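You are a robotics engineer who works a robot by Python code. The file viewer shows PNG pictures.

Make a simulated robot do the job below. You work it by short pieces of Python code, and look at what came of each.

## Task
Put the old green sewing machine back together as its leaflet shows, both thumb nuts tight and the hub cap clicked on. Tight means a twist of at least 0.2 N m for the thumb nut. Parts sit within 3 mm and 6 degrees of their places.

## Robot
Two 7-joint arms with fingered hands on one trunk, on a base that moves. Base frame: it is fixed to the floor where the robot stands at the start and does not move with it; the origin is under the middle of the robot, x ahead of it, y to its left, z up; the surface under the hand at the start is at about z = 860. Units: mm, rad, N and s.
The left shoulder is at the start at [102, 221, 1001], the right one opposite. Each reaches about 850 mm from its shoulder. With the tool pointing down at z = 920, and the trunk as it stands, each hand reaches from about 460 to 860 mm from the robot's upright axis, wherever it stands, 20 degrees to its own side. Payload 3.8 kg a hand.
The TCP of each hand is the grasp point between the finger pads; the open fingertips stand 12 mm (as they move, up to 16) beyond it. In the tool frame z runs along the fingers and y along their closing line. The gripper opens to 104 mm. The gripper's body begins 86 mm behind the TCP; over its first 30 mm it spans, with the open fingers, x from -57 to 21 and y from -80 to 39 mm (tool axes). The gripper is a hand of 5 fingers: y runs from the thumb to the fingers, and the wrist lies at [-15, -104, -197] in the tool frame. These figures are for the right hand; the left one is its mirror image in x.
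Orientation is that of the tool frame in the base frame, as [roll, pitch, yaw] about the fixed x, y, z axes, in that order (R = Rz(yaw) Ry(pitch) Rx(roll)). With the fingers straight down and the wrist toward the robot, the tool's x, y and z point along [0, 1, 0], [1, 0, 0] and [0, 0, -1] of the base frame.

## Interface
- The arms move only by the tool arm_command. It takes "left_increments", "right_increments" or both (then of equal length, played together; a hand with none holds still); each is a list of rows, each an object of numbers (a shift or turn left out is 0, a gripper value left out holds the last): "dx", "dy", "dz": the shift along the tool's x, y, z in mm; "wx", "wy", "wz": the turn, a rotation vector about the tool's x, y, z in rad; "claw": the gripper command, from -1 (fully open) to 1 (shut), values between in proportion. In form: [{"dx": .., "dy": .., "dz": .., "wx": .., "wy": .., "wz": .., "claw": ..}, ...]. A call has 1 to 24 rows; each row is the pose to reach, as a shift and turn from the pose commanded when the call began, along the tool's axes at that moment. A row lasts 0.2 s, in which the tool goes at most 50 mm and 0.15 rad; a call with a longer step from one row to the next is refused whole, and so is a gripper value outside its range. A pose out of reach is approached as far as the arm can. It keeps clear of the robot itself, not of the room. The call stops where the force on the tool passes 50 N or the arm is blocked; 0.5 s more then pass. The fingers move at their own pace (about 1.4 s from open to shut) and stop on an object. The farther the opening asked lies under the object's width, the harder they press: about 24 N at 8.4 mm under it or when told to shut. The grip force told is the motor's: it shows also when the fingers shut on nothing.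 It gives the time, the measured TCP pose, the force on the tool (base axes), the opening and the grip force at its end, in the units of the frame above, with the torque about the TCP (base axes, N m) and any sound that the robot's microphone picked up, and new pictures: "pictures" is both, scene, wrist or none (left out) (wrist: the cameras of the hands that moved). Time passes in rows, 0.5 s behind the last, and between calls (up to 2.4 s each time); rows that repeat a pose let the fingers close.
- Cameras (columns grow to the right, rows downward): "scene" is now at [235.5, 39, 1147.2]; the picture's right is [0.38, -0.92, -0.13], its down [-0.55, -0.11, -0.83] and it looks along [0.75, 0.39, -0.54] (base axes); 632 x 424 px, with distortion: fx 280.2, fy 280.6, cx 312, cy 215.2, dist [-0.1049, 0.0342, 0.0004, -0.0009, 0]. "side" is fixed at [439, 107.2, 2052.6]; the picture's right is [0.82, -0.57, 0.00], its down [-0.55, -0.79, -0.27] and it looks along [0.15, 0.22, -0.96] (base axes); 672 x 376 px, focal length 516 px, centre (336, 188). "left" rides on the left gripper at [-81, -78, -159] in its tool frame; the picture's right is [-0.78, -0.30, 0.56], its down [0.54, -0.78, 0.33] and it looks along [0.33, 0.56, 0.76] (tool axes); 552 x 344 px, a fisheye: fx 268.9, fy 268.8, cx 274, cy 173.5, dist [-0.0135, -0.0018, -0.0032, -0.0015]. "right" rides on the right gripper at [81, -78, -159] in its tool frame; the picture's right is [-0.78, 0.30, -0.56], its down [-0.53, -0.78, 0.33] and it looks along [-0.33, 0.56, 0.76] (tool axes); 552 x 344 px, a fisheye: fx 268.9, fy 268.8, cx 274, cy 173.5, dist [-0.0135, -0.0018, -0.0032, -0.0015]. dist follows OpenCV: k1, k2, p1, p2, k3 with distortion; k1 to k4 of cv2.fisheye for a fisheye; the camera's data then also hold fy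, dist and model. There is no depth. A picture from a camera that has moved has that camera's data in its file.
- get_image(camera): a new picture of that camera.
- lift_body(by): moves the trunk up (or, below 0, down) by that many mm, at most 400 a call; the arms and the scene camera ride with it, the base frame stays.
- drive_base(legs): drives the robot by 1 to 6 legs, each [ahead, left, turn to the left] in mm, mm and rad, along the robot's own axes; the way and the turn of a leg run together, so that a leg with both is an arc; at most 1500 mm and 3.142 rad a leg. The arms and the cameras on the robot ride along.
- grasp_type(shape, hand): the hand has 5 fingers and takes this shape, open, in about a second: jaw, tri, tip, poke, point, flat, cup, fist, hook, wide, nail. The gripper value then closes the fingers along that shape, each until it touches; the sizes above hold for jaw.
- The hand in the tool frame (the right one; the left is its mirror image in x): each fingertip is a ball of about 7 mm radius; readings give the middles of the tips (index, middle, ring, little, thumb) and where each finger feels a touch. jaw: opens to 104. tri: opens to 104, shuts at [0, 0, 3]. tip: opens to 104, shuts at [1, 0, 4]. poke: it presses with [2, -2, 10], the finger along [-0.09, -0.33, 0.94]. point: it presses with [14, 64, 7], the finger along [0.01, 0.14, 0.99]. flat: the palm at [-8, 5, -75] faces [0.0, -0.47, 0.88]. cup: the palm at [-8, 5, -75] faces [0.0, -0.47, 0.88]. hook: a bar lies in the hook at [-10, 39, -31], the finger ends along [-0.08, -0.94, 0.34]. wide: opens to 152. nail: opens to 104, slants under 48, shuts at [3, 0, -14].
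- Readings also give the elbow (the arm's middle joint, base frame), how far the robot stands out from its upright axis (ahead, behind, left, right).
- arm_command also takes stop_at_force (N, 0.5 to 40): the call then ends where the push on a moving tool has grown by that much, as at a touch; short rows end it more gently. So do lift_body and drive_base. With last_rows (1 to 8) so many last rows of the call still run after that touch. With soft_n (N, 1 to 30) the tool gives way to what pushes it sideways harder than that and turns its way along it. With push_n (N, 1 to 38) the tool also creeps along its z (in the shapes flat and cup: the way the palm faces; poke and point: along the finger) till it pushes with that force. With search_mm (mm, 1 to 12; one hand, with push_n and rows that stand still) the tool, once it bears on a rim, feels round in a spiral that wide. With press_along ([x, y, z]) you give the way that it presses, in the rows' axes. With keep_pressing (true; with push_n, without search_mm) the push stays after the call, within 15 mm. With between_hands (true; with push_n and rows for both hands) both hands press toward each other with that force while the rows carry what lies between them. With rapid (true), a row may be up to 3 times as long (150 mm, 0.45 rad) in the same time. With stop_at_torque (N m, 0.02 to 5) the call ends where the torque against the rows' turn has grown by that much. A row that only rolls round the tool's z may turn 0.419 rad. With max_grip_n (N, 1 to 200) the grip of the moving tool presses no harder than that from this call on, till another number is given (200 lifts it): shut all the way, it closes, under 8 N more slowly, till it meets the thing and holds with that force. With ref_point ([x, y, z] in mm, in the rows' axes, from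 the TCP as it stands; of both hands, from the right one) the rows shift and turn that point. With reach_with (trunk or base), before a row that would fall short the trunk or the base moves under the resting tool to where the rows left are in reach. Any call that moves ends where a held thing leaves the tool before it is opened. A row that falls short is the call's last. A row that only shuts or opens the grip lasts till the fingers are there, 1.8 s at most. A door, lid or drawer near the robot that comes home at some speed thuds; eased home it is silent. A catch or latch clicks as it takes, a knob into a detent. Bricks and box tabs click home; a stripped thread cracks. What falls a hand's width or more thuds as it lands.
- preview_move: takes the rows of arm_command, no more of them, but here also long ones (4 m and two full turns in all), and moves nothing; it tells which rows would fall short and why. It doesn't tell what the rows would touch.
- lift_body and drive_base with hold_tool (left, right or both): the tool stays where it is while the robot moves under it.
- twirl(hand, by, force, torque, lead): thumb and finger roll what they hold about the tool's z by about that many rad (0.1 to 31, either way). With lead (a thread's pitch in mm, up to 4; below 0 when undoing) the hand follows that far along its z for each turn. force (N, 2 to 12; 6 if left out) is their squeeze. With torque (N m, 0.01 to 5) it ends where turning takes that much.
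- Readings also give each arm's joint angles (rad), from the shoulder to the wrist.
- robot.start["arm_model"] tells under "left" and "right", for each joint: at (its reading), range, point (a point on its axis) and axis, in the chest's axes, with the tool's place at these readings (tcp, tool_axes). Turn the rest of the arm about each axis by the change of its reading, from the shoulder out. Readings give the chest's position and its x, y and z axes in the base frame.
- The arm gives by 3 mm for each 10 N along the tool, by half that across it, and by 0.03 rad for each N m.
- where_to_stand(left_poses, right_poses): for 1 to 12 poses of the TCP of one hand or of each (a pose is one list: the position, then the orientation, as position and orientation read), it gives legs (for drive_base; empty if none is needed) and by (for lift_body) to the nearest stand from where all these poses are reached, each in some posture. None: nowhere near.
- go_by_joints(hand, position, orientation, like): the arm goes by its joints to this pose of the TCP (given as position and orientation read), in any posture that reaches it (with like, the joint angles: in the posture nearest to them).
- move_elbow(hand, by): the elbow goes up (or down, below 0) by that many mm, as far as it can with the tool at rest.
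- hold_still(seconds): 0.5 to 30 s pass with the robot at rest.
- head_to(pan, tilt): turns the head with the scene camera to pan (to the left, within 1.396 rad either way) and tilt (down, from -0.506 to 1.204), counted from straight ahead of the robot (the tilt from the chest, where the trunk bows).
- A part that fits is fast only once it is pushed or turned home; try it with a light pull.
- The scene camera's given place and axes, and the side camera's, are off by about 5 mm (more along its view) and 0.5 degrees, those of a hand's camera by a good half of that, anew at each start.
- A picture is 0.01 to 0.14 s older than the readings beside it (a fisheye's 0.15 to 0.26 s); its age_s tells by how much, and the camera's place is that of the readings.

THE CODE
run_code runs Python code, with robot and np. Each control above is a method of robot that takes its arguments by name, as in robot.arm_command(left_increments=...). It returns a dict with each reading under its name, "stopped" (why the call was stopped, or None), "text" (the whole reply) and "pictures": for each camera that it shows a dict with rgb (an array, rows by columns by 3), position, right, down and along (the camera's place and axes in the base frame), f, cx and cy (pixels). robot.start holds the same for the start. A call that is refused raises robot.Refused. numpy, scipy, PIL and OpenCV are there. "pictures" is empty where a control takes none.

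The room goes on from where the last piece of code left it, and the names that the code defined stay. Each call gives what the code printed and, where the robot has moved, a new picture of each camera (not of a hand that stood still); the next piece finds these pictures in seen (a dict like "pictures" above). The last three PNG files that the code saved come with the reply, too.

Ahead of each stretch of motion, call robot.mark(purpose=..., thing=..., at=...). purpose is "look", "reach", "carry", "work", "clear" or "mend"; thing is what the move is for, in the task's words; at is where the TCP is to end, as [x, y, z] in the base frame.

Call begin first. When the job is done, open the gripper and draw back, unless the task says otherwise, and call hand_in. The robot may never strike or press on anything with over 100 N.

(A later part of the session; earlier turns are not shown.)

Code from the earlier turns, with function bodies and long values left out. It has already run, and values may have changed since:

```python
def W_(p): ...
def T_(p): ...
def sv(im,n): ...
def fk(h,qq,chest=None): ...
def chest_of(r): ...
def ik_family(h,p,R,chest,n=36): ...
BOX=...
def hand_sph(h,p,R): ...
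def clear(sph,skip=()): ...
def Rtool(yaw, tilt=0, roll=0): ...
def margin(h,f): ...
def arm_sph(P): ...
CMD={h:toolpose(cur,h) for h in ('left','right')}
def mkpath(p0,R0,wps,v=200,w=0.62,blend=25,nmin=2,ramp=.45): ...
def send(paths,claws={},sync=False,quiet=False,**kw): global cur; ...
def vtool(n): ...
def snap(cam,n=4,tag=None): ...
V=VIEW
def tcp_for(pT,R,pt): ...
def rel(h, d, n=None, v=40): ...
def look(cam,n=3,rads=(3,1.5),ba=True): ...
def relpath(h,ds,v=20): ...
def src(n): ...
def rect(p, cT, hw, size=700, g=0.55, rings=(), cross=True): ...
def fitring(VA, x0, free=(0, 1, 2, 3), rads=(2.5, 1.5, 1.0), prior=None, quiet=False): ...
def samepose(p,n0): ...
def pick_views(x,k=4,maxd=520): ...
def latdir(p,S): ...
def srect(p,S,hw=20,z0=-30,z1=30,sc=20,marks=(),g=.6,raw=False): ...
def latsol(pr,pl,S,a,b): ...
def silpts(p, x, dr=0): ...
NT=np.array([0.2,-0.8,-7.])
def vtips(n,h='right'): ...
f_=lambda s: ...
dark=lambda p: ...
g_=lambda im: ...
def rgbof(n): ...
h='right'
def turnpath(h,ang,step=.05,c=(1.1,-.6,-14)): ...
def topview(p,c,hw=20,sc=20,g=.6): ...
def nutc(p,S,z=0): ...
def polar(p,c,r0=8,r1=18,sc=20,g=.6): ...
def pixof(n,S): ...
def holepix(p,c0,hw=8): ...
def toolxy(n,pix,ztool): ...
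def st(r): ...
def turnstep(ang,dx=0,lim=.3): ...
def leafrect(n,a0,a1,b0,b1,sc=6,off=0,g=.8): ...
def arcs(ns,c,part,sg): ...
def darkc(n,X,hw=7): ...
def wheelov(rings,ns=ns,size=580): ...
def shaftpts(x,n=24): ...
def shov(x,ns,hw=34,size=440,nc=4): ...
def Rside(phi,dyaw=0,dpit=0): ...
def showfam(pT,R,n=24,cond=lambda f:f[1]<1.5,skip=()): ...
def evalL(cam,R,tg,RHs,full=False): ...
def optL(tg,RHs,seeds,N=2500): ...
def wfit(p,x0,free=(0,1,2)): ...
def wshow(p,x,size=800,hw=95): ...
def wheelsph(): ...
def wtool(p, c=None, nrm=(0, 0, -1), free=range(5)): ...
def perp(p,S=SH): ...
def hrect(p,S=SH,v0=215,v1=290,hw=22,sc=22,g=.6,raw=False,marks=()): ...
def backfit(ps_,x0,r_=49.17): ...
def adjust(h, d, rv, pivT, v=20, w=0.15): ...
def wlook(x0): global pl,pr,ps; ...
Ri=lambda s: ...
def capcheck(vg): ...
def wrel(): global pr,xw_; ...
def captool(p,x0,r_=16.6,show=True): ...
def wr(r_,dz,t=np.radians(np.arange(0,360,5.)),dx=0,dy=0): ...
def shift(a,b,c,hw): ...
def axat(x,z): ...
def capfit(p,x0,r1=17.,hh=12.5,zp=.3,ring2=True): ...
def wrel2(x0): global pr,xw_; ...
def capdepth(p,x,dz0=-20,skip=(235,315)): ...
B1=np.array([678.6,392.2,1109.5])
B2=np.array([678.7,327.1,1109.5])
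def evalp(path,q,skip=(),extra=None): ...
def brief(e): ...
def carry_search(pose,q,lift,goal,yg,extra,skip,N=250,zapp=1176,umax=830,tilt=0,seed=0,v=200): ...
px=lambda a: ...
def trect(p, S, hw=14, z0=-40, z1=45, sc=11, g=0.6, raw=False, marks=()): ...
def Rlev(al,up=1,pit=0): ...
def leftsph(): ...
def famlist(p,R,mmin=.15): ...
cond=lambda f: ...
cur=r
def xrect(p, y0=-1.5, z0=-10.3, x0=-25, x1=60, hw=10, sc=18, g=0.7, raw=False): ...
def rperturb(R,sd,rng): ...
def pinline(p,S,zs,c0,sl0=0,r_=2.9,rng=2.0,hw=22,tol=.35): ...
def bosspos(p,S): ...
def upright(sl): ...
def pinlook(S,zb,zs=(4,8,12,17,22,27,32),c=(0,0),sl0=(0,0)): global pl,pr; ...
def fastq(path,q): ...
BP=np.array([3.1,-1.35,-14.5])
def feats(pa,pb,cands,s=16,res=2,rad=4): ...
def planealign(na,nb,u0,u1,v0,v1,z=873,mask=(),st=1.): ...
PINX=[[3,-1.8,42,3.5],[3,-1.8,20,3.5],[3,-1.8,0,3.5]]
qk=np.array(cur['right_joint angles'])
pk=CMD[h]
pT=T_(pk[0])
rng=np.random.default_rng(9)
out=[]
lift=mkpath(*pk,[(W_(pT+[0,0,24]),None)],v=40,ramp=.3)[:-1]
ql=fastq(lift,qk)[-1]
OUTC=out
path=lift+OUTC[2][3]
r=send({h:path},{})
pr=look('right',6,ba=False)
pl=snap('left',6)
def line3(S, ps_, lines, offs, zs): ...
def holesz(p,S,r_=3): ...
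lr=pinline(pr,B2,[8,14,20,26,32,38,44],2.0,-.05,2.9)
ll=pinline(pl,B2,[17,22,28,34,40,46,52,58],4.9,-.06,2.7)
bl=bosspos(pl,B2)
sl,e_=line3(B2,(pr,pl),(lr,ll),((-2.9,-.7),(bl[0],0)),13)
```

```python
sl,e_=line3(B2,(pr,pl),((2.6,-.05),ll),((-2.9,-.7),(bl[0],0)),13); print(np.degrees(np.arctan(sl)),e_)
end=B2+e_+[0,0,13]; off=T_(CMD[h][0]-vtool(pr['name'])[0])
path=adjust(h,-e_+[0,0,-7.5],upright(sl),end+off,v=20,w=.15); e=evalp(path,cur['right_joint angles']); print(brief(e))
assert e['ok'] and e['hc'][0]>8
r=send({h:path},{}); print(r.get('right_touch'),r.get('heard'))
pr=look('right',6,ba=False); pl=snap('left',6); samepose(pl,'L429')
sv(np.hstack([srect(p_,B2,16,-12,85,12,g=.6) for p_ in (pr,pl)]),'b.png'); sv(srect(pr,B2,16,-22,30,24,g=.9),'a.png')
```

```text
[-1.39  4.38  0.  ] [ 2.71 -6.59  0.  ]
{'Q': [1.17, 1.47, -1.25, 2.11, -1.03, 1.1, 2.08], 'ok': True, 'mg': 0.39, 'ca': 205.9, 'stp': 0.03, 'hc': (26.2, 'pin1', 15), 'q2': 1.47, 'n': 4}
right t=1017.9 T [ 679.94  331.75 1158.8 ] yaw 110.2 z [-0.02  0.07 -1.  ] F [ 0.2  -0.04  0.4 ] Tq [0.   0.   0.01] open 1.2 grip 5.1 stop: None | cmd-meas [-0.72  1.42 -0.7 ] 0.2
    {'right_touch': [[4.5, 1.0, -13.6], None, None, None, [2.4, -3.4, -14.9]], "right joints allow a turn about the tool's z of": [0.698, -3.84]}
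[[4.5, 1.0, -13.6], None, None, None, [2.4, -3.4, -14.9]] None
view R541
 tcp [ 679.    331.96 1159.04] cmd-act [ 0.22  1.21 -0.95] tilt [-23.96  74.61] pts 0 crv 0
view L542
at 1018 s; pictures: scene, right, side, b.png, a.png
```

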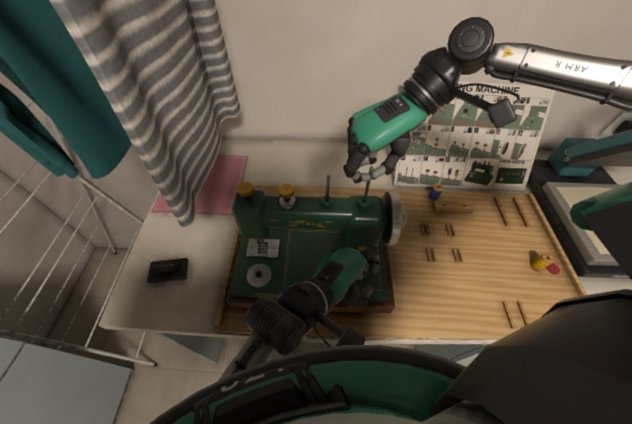

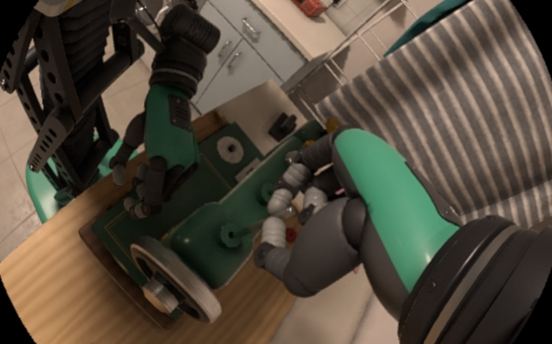

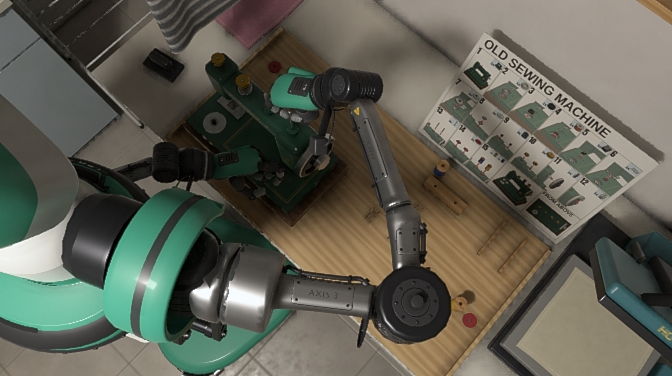

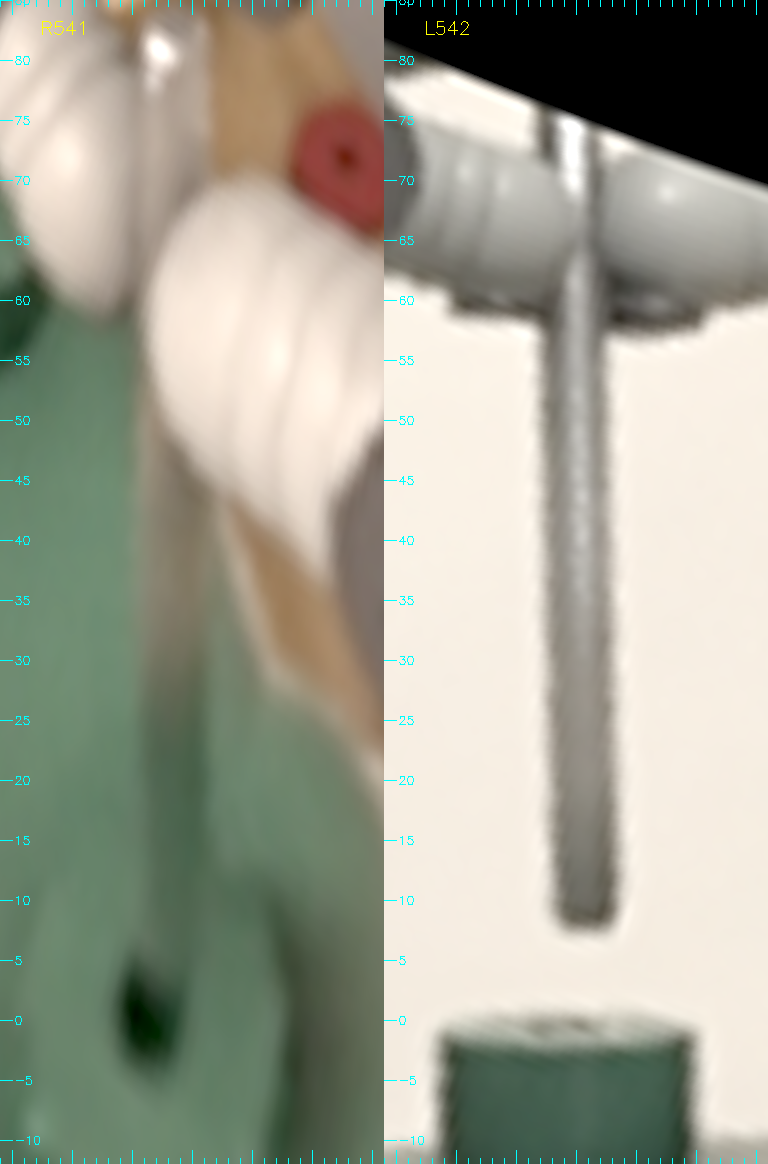

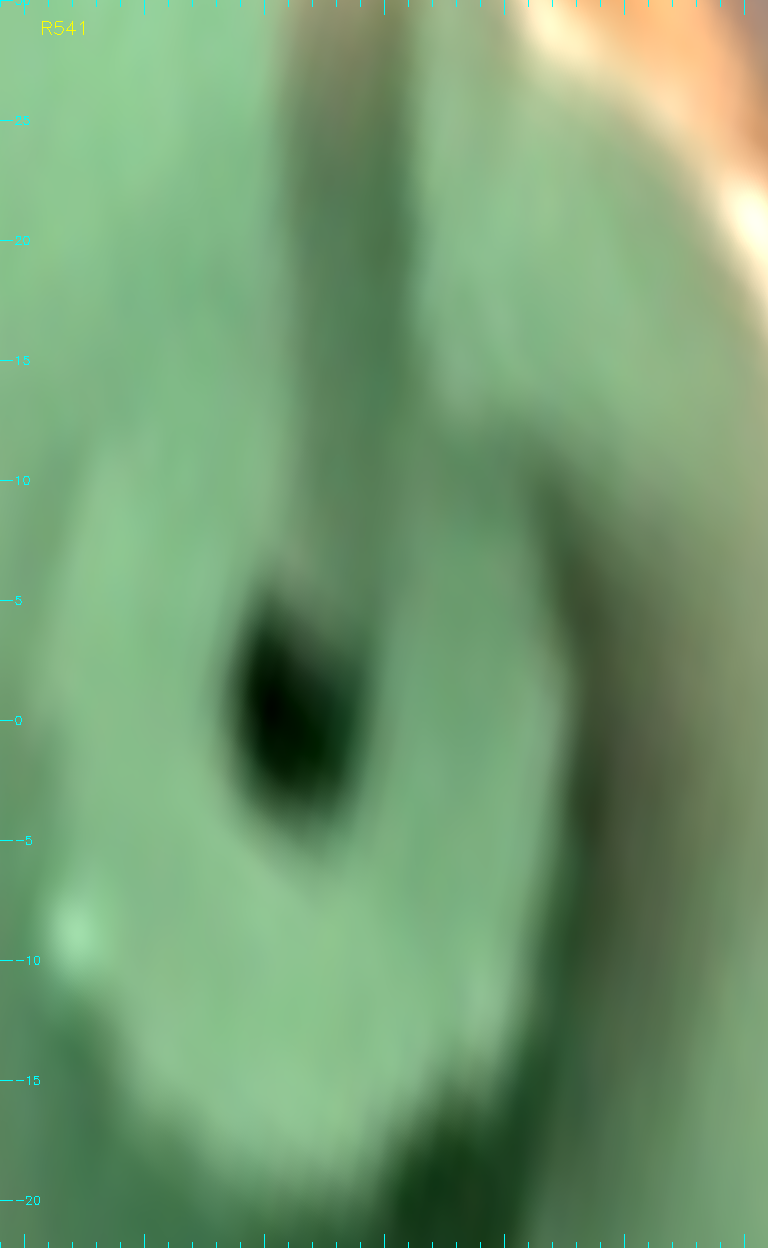

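```python
lr=pinline(pr,B2,[16,20,24,28,32,36],-1.3,-.008,2.8,rng=1.); ll=pinline(pl,B2,[12,17,22,28,34,40,46,52],.9,-.02,2.7); bl=bosspos(pl,B2); print(bl)
sl,e_=line3(B2,(pr,pl),((-1.2,-.008),ll),((-3.5,0.3),(bl[0],0)),7.7); print(np.degrees(np.arctan(sl)),e_)
path=relpath(h,[-e_+[0,0,-3],-e_+[0,0,-5.5]],v=12)
r=send({h:path},{}); print(r.get('right_touch'),r.get('heard'))
def pinshow(S):
    global pr,pl
    pr=look('right',8,ba=False); pl=snap('left',6); samepose(pl,'L429')
    sv(np.hstack([srect(pr,S,16,-22,34,20,g=.9),srect(pl,S,16,-12,44,20,g=.6)]),'a.png')
pinshow(B2)
```

```text
R541 line c(z=0) -1.04 slope -0.014 r 2.60 res [-0.02 -0.02  0.18  0.03 -0.34 -1.07]
L542 line c(z=0) 0.97 slope -0.023 r 2.62 res [ 0.   -0.06  0.03  0.04 -0.   -0.02 -0.01  0.  ]
(np.float64(-0.9), np.float64(10.25))
[0.  1.3 0. ] [ 1.66 -1.94  0.  ]
right t=1018.8 T [ 677.66  333.91 1154.  ] yaw 110.2 z [-0.02  0.07 -1.  ] F [-0.09 -0.39 -0.1 ] Tq [ 0.03 -0.01 -0.01] open 1.2 grip 5.3 stop: None | cmd-meas [-0.1   1.21 -1.4 ] 0.2
    {'right_touch': [[3.6, 1.6, -13.3], None, None, None, [3.4, -4.0, -14.9]], "right joints allow a turn about the tool's z of": [0.698, -3.84]}
[[3.6, 1.6, -13.3], None, None, None, [3.4, -4.0, -14.9]] None
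view R543
 tcp [ 677.04  334.43 1154.1 ] cmd-act [ 0.53  0.68 -1.5 ] tilt [-23.71  74.57] pts 0 crv 0
view L544
at 1019 s; pictures: scene, right, side, a.png
```

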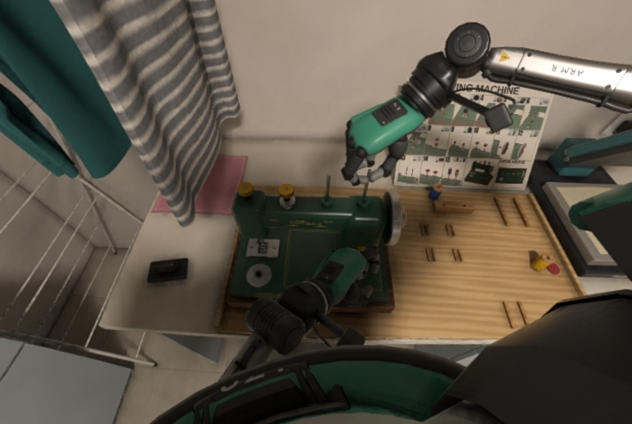

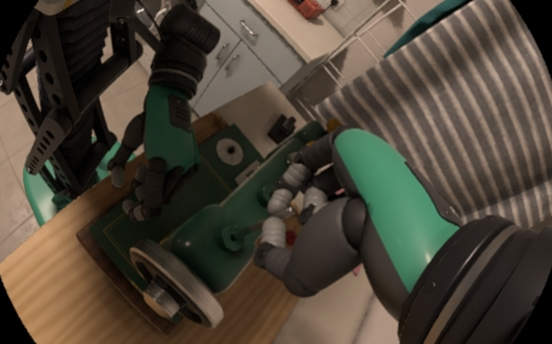

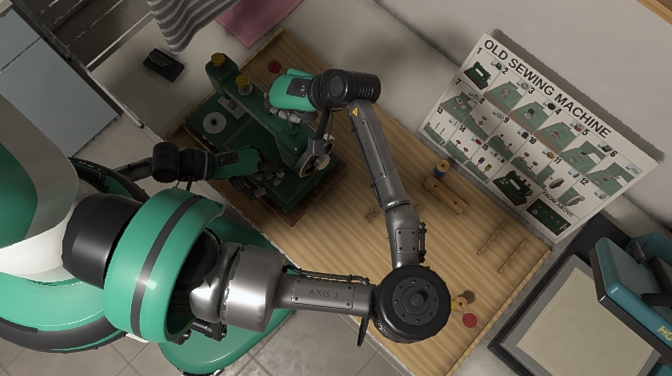

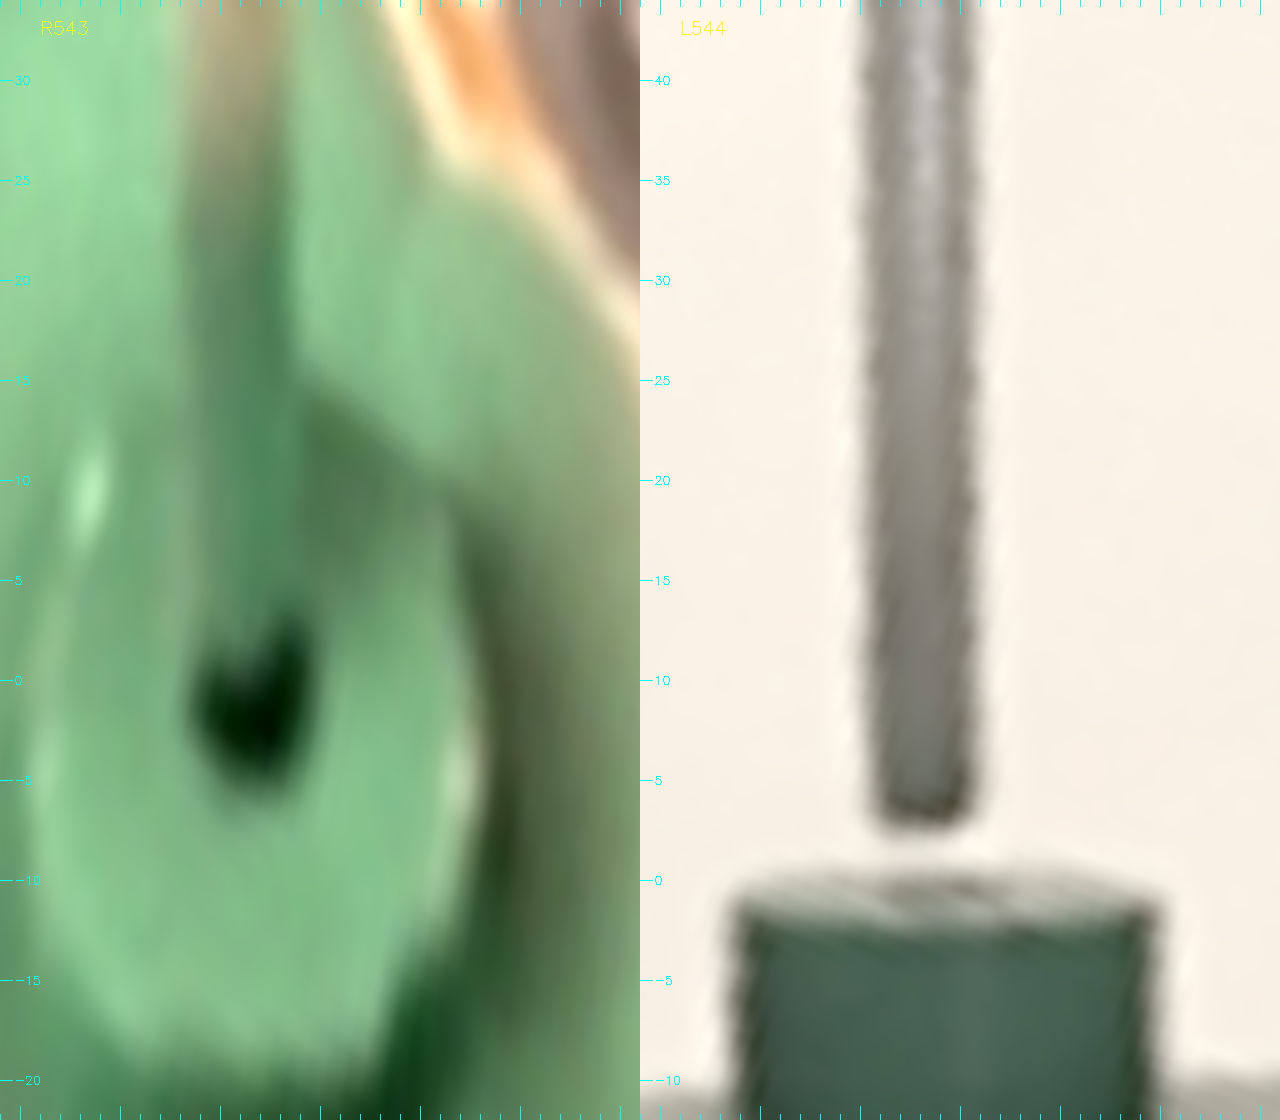

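```python
ll=pinline(pl,B2,[7,12,17,22,28,34,40],-1.85,-.01,2.7); bl=bosspos(pl,B2)
e_=latsol(pr,pl,B2,-.45,ll[0]+2.6*ll[1]-bl[0]); print(e_)
r=send({h:rel(h,-e_+[0,0,-1.0],2)},{}); print(r.get('right_touch'))
pinshow(B2); ll=pinline(pl,B2,[7,12,17,22,28,34,40],-1,-.01,2.7); bl=bosspos(pl,B2); print('left off',ll[0]+1.5*ll[1]-bl[0])
```

```text
L544 line c(z=0) -1.90 slope -0.004 r 2.60 res [ 0.03 -0.09 -0.01  0.07  0.01 -0.03  0.01]
[-0.05  1.02  0.  ]
right t=1019.5 T [ 678.69  333.47 1152.5 ] yaw 110.2 z [-0.02  0.07 -1.  ] F [ 0.43  0.11 -0.3 ] Tq [-0.01  0.    0.  ] open 1.2 grip 5.5 stop: None | cmd-meas [-1.08  0.63 -0.9 ] 0.2
    {'right_touch': [[3.9, 0.5, -13.8], None, None, None, [3.1, -3.5, -15.4]], "right joints allow a turn about the tool's z of": [0.698, -3.84]}
[[3.9, 0.5, -13.8], None, None, None, [3.1, -3.5, -15.4]]
view R545
 tcp [ 677.23  333.66 1152.53] cmd-act [ 0.38  0.43 -0.93] tilt [-23.98  74.62] pts 1 crv 0
view L546
L546 line c(z=0) -2.29 slope -0.006 r 2.65 res [ 0.07 -0.01 -0.04 -0.02  0.   -0.    0.02]
left off -1.39844849566177
at 1020 s; pictures: scene, side, a.png
```

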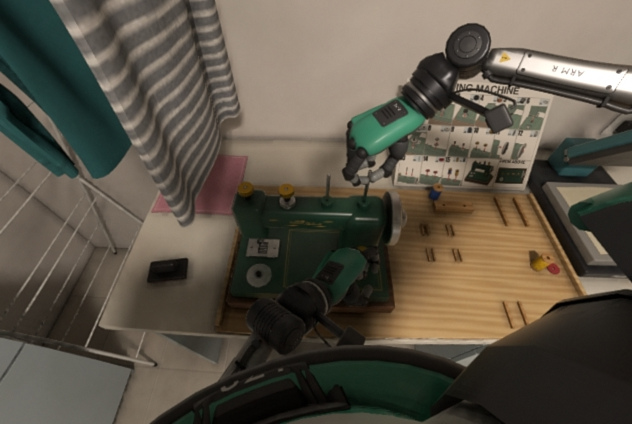

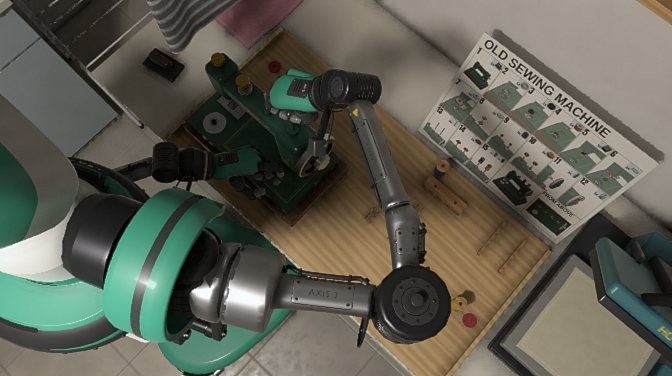

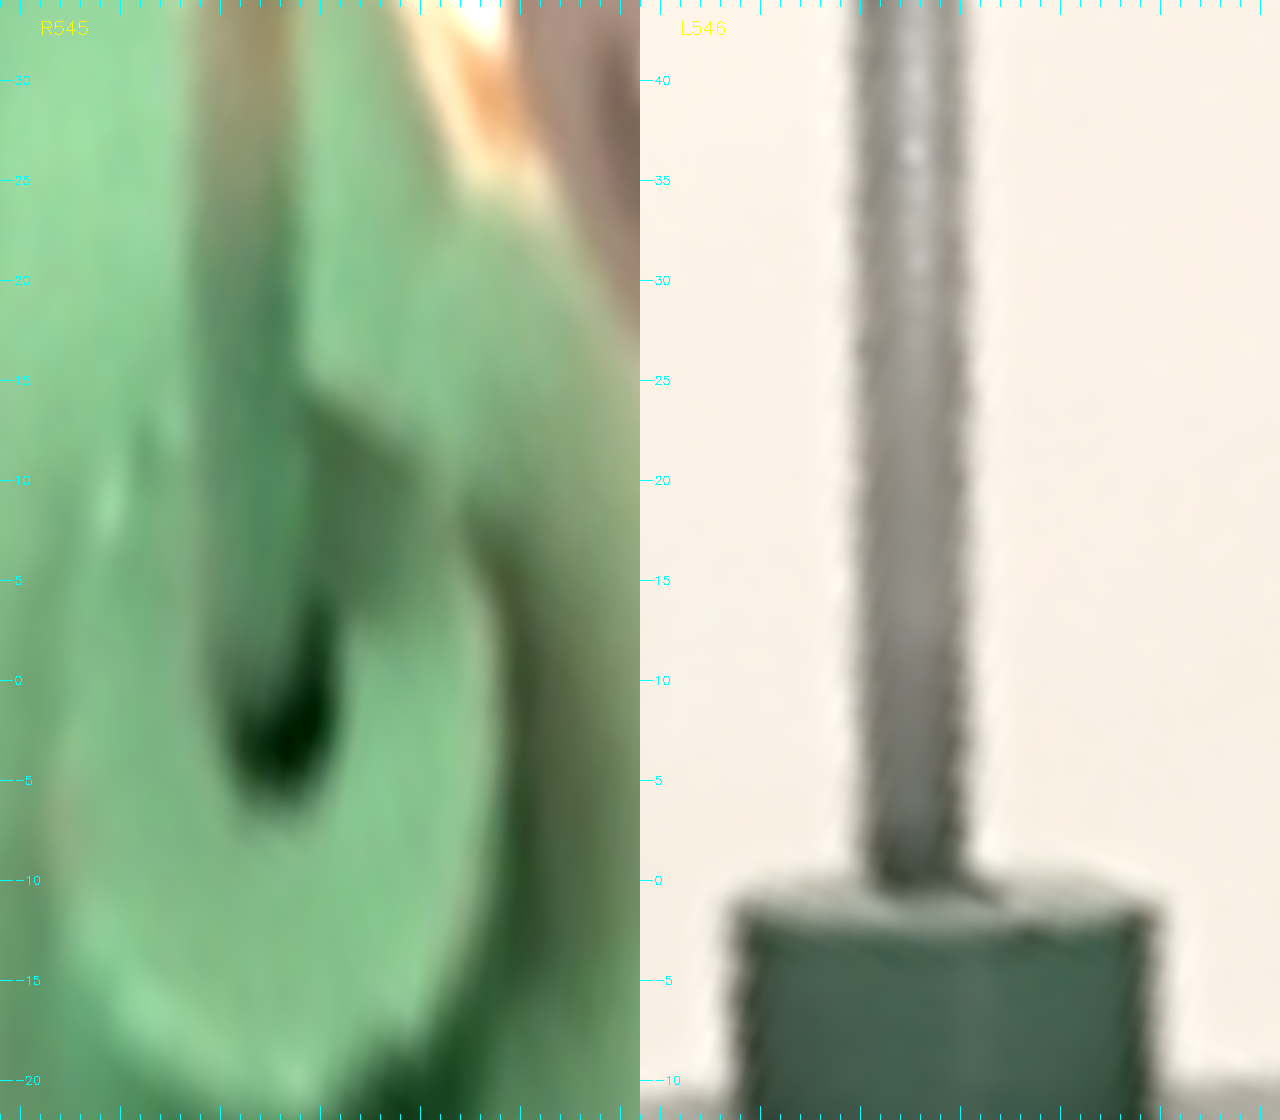

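```python
e_=latsol(pr,pl,B2,-1.4,-1.4); print(e_)
r=send({h:rel(h,-e_+[0,0,.6],2)},{}); print(r.get('right_touch'))
pinshow(B2); ll=pinline(pl,B2,[7,12,17,22,28,34,40],-1,-.01,2.7); bl=bosspos(pl,B2); print('left off',ll[0]+.5*ll[1]-bl[0])
```

```text
[-0.87  1.53  0.  ]
right t=1020.0 T [ 679.11  330.81 1153.  ] yaw 110.2 z [-0.02  0.07 -1.  ] F [ 0.57 -0.64 -0.1 ] Tq [-0.01 -0.03 -0.02] open 1.2 grip 4.7 stop: None | cmd-meas [-0.63  1.75 -0.8 ] 0.2
    {'right_touch': [[4.0, 0.6, -13.9], None, None, None, [3.1, -4.0, -15.4]], "right joints allow a turn about the tool's z of": [0.698, -3.84]}
[[4.0, 0.6, -13.9], None, None, None, [3.1, -4.0, -15.4]]
view R547
 tcp [ 677.83  332.14 1152.83] cmd-act [ 0.65  0.42 -0.63] tilt [-23.07  75.07] pts 2 crv 0
view L548
L548 line c(z=0) -1.01 slope -0.010 r 2.65 res [ 0.02 -0.03 -0.03  0.02  0.02 -0.01 -0.01]
left off -0.060744588649629394
at 1020 s; pictures: scene, side, a.png
```

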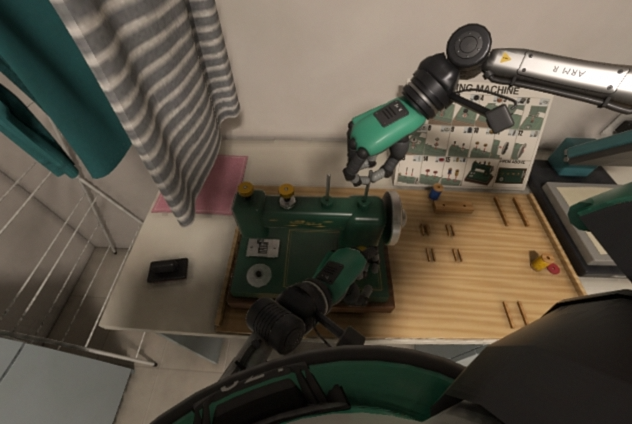

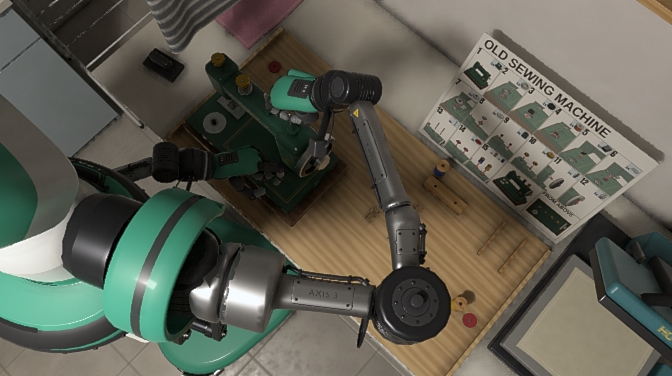

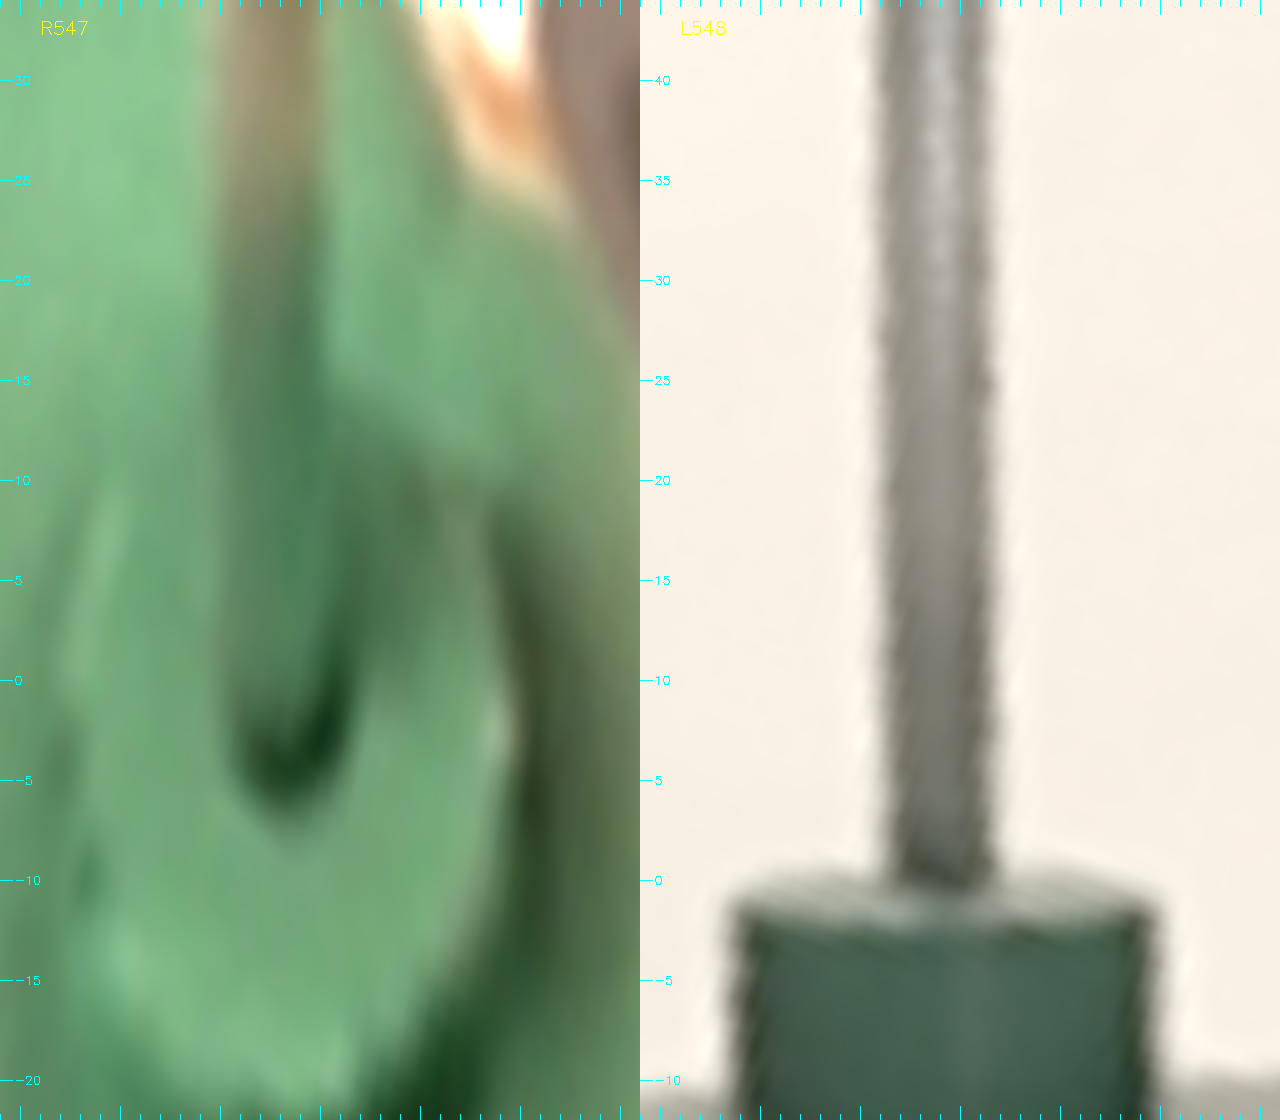

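```python
e_=latsol(pr,pl,B2,-.75,-.06); print(e_)
path=[(CMD[h][0]+W_(-e_+[0,0,-z]),CMD[h][1]) for z in (0,.6,1.6,3,4.5)]
r=send({h:path},{},stop_at_force=2.5); print(r.get('right_touch'))
pinshow(B2); ll=pinline(pl,B2,[7,12,17,22,28,34,40],-1,-.01,2.7); bl=bosspos(pl,B2); print('left off',ll[0]-bl[0])
sv(np.hstack([srect(V[n],B2,20,-12,75,11,g=.6) for n in ('L548',pl['name'])]),'b.png')
```

```text
[-0.75  0.16  0.  ]
right t=1021.3 T [ 679.75  331.79 1148.  ] yaw 110.2 z [-0.02  0.07 -1.  ] F [-0.36 -0.23  0.3 ] Tq [ 0.01 -0.   -0.01] open 1.2 grip 5.5 stop: None | cmd-meas [-0.52  0.61 -0.3 ] 0.2
    {'right_touch': [[4.3, 1.2, -13.1], None, None, None, [3.0, -3.9, -15.1]], "right joints allow a turn about the tool's z of": [0.698, -3.84]}
[[4.3, 1.2, -13.1], None, None, None, [3.0, -3.9, -15.1]]
view R549
 tcp [ 678.81  332.13 1148.37] cmd-act [ 0.42  0.27 -0.68] tilt [-23.44  75.01] pts 2 crv 0
view L550
L550 line c(z=0) -0.31 slope 0.003 r 2.65 res [ 0.01 -0.03 -0.02  0.09  0.02 -0.03 -0.  ]
left off 0.4884193872604462
at 1021 s; pictures: scene, right, side, a.png, b.png
```

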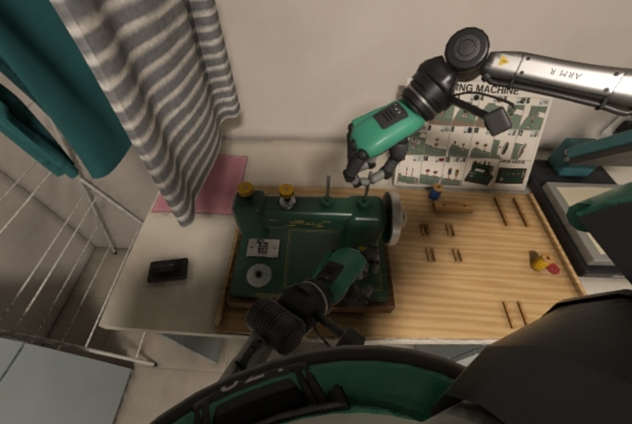

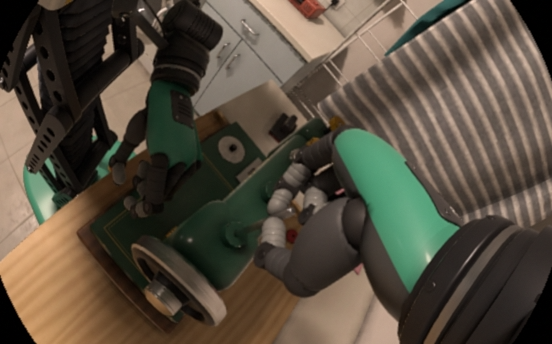

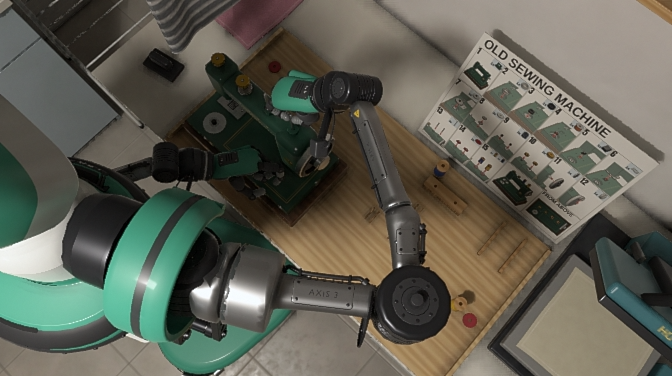

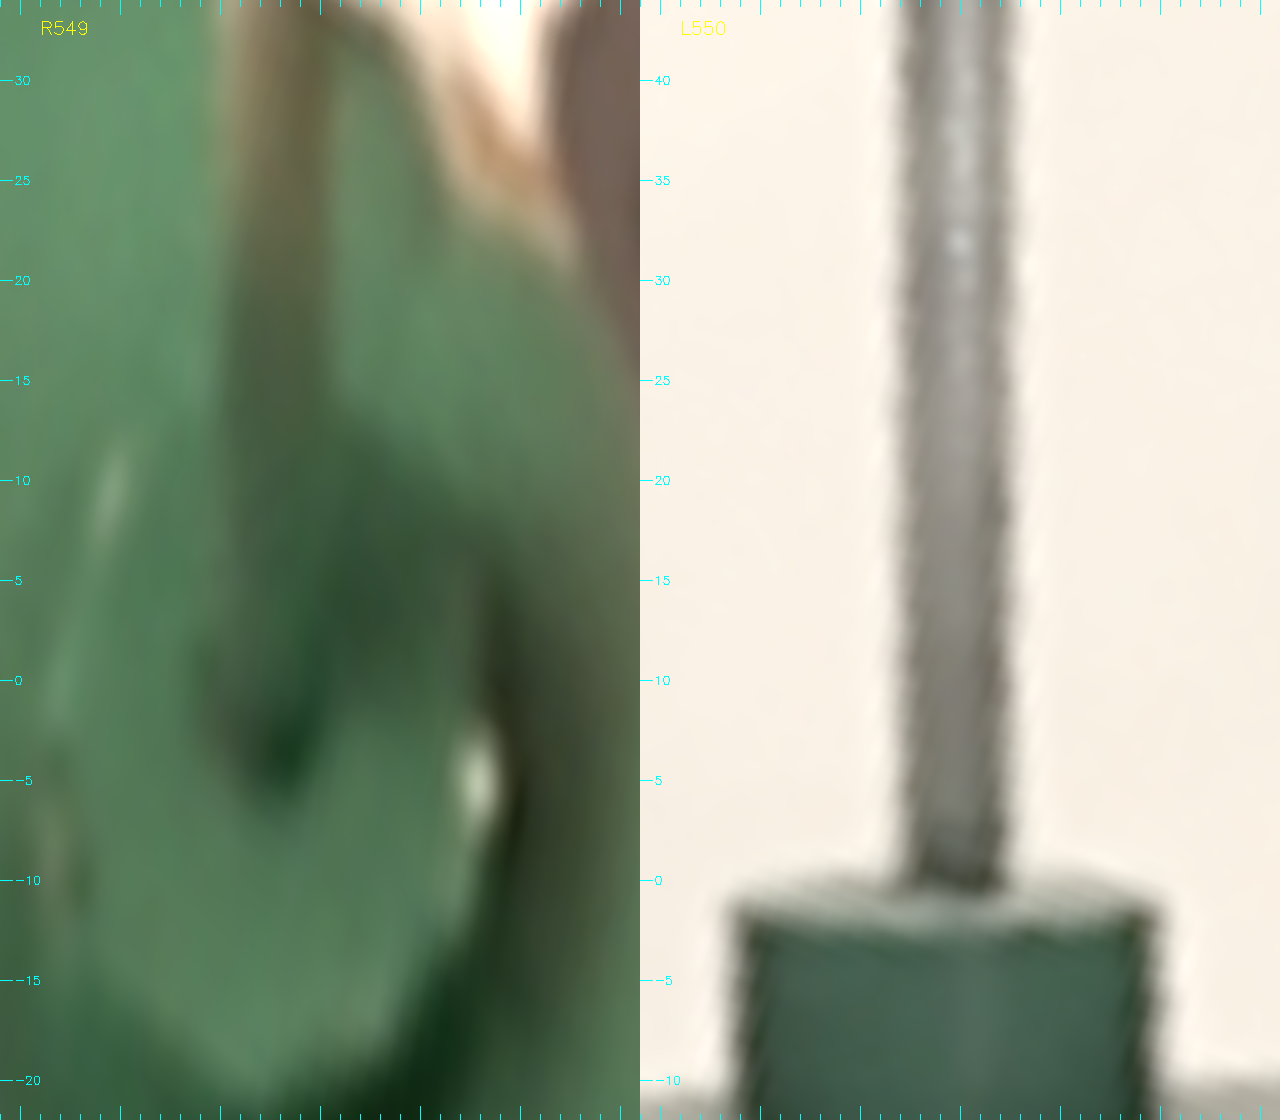

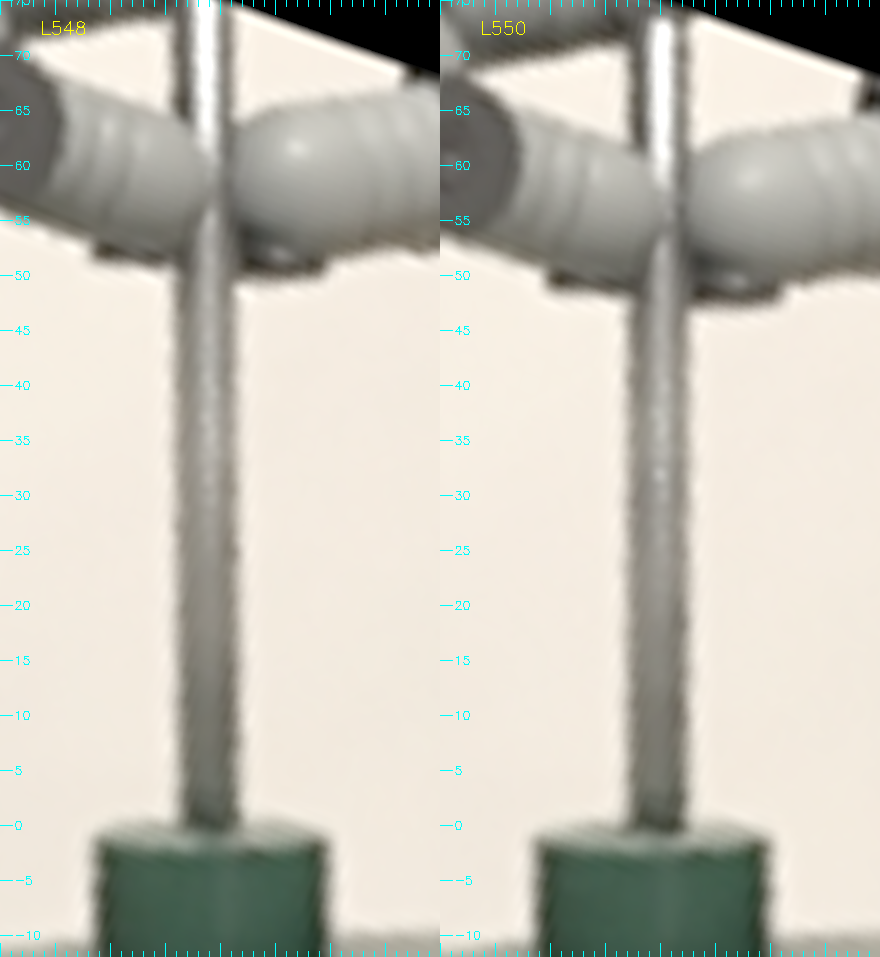

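```python
path=[(CMD[h][0]+W_([-.2,.6,-z]),CMD[h][1]) for z in (1.5,3.5,5.5,7.5,9,10.5)]
r=send({h:path},{},stop_at_force=2.5); print(r.get('right_touch'),r.get('heard'))
pr=look('right',6,ba=False); pl=snap('left',6); samepose(pl,'L429')
sv(np.hstack([srect(pl,B2,20,-12,75,11,g=.6),srect(pl,B1,20,-12,75,11,g=.6),srect(pr,B2,20,-12,75,11,g=.6)]),'b.png')
```

```text
right t=1023.3 T [ 679.52  333.07 1140.9 ] yaw 110.2 z [-0.02  0.07 -1.  ] F [0.07 1.21 1.7 ] Tq [0.01 0.01 0.  ] open 1.6 grip 5.3 stop: stopped in row 6 (right hand): the force on the tool changed by as much as was asked; the commanded pose now lies on the row's line, as far along as the tool got | cmd-meas [-0.49 -0.07 -3.7 ] 0.2
    {'right_touch': [[3.9, 0.6, -12.5], None, None, None, [3.0, -3.2, -14.3]], "right joints allow a turn about the tool's z of": [0.698, -3.84], 'stopped in row 6 (right hand)': "the force on the tool changed by as much as was asked; the commanded pose now lies on the row's line, as far along as the tool got"}
[[3.9, 0.6, -12.5], None, None, None, [3.0, -3.2, -14.3]] None
view R551
 tcp [ 678.6   333.38 1140.73] cmd-act [ 0.92 -0.31  0.17] tilt [-23.52  75.09] pts 1 crv 0
view L552
at 1023 s; pictures: scene, right, side, b.png
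```

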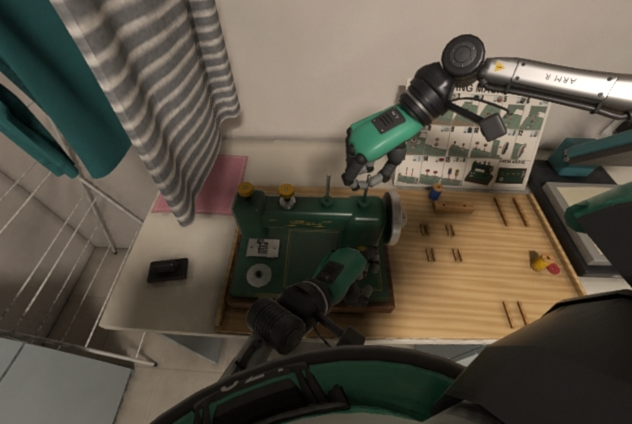

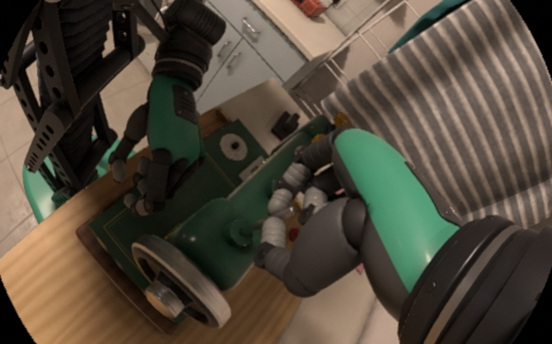

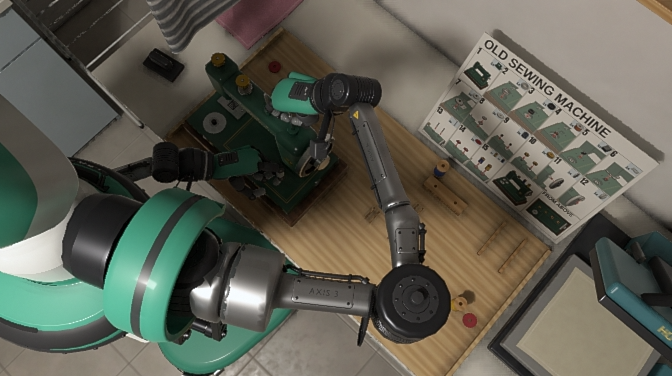

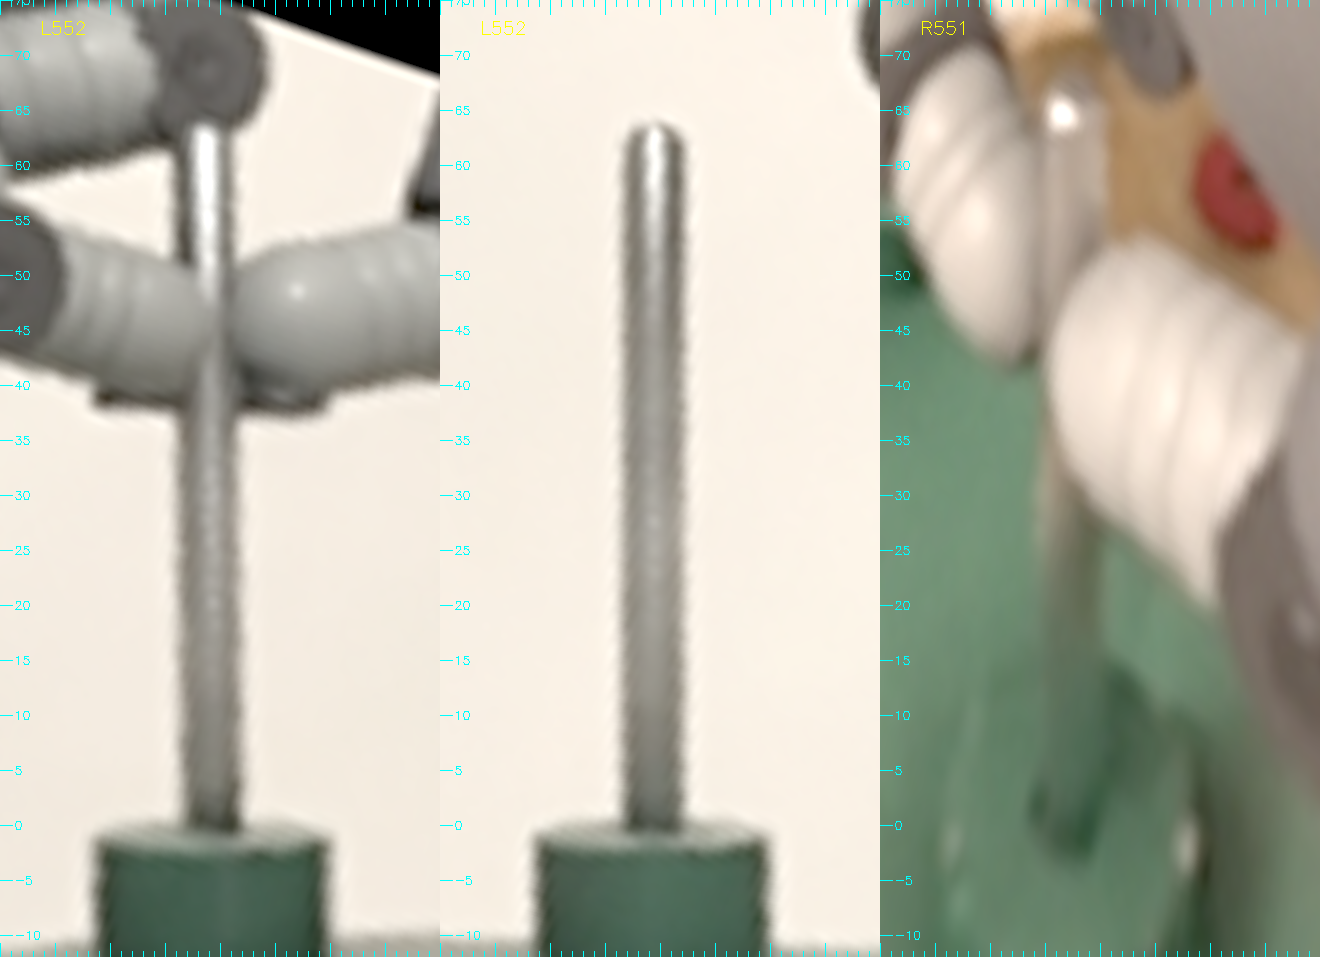

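```python
del BOX['pinB']; BOX['pin2']=[np.array([675,323.5,1105.]),np.array([682,331,1174.])]
FL=np.array([825.5,563.5,876.]); FR=np.array([669.5,-197.4,876.])
print(pick_views(FL,6,600),pick_views(FR,6,600))
sv(np.vstack([np.hstack([rect(V[n],F,24,440,.7,[15.5,3.5]) for n,a in (pick_views(F,4,600)*4)[:4]]) for F in (FL,FR)]),'a.png')
ch=chest_of(cur)
def tab2(nm,pt,yaws,tp=NT,tilt=0,roll=0,hh='right'):
    for y in yaws:
        R=Rtool(y,tilt,roll); pT=tcp_for(pt,R,tp); F=ik_family(hh,W_(pT),R,ch,72); o=[]
        for f in F:
            P=fk(hh,f,ch)[2]; o.append((min(clear(arm_sph(P))[0],45)+100*min(margin(hh,f),.25),clear(arm_sph(P))[:2],round(margin(hh,f),2),f.round(2).tolist()))
        o.sort(key=lambda a:-a[0]); print(nm,y,tilt,roll,'hand',clear(hand_sph(hh,W_(pT),R),('table',))[:2],len(F),o[0][1:] if o else None)
tab2('FL',FL-[0,0,3],[40,55,70,85,95,105,115])
```

```text
[('R107', (225, -121, 37)), ('R310', (305, -112, 52)), ('R15', (324, -111, 62)), ('R425', (371, -101, 29)), ('L39', (378, -145, 38)), ('R371', (406, -114, 80))] [('L193', (406, 124, 25)), ('S0', (533, 156, 30))]
FL 40 0 0 hand (-8.5, 'head') 57 ((5.5, 'pin1'), np.float64(0.34), [1.3, 0.24, -2.23, 1.04, 0.79, -0.39, 1.32])
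FL 55 0 0 hand (-21.7, 'head') 57 ((16.5, 'pin2'), np.float64(0.24), [1.34, 0.22, -2.33, 0.97, 1.3, -0.17, 0.69])
FL 70 0 0 hand (-12.3, 'head') 67 ((20.9, 'pin2'), np.float64(0.23), [1.31, 0.2, -2.33, 0.84, -0.46, 0.23, 2.24])
FL 85 0 0 hand (8.4, 'head') 89 ((14.3, 'pin2'), np.float64(0.24), [1.24, 0.13, -2.32, 0.61, -0.17, 0.51, 1.74])
FL 95 0 0 hand (12.9, 'railL') 0 None
FL 105 0 0 hand (14.6, 'railL') 0 None
FL 115 0 0 hand (17.3, 'railL') 0 None
at 1023 s; pictures: a.png
```

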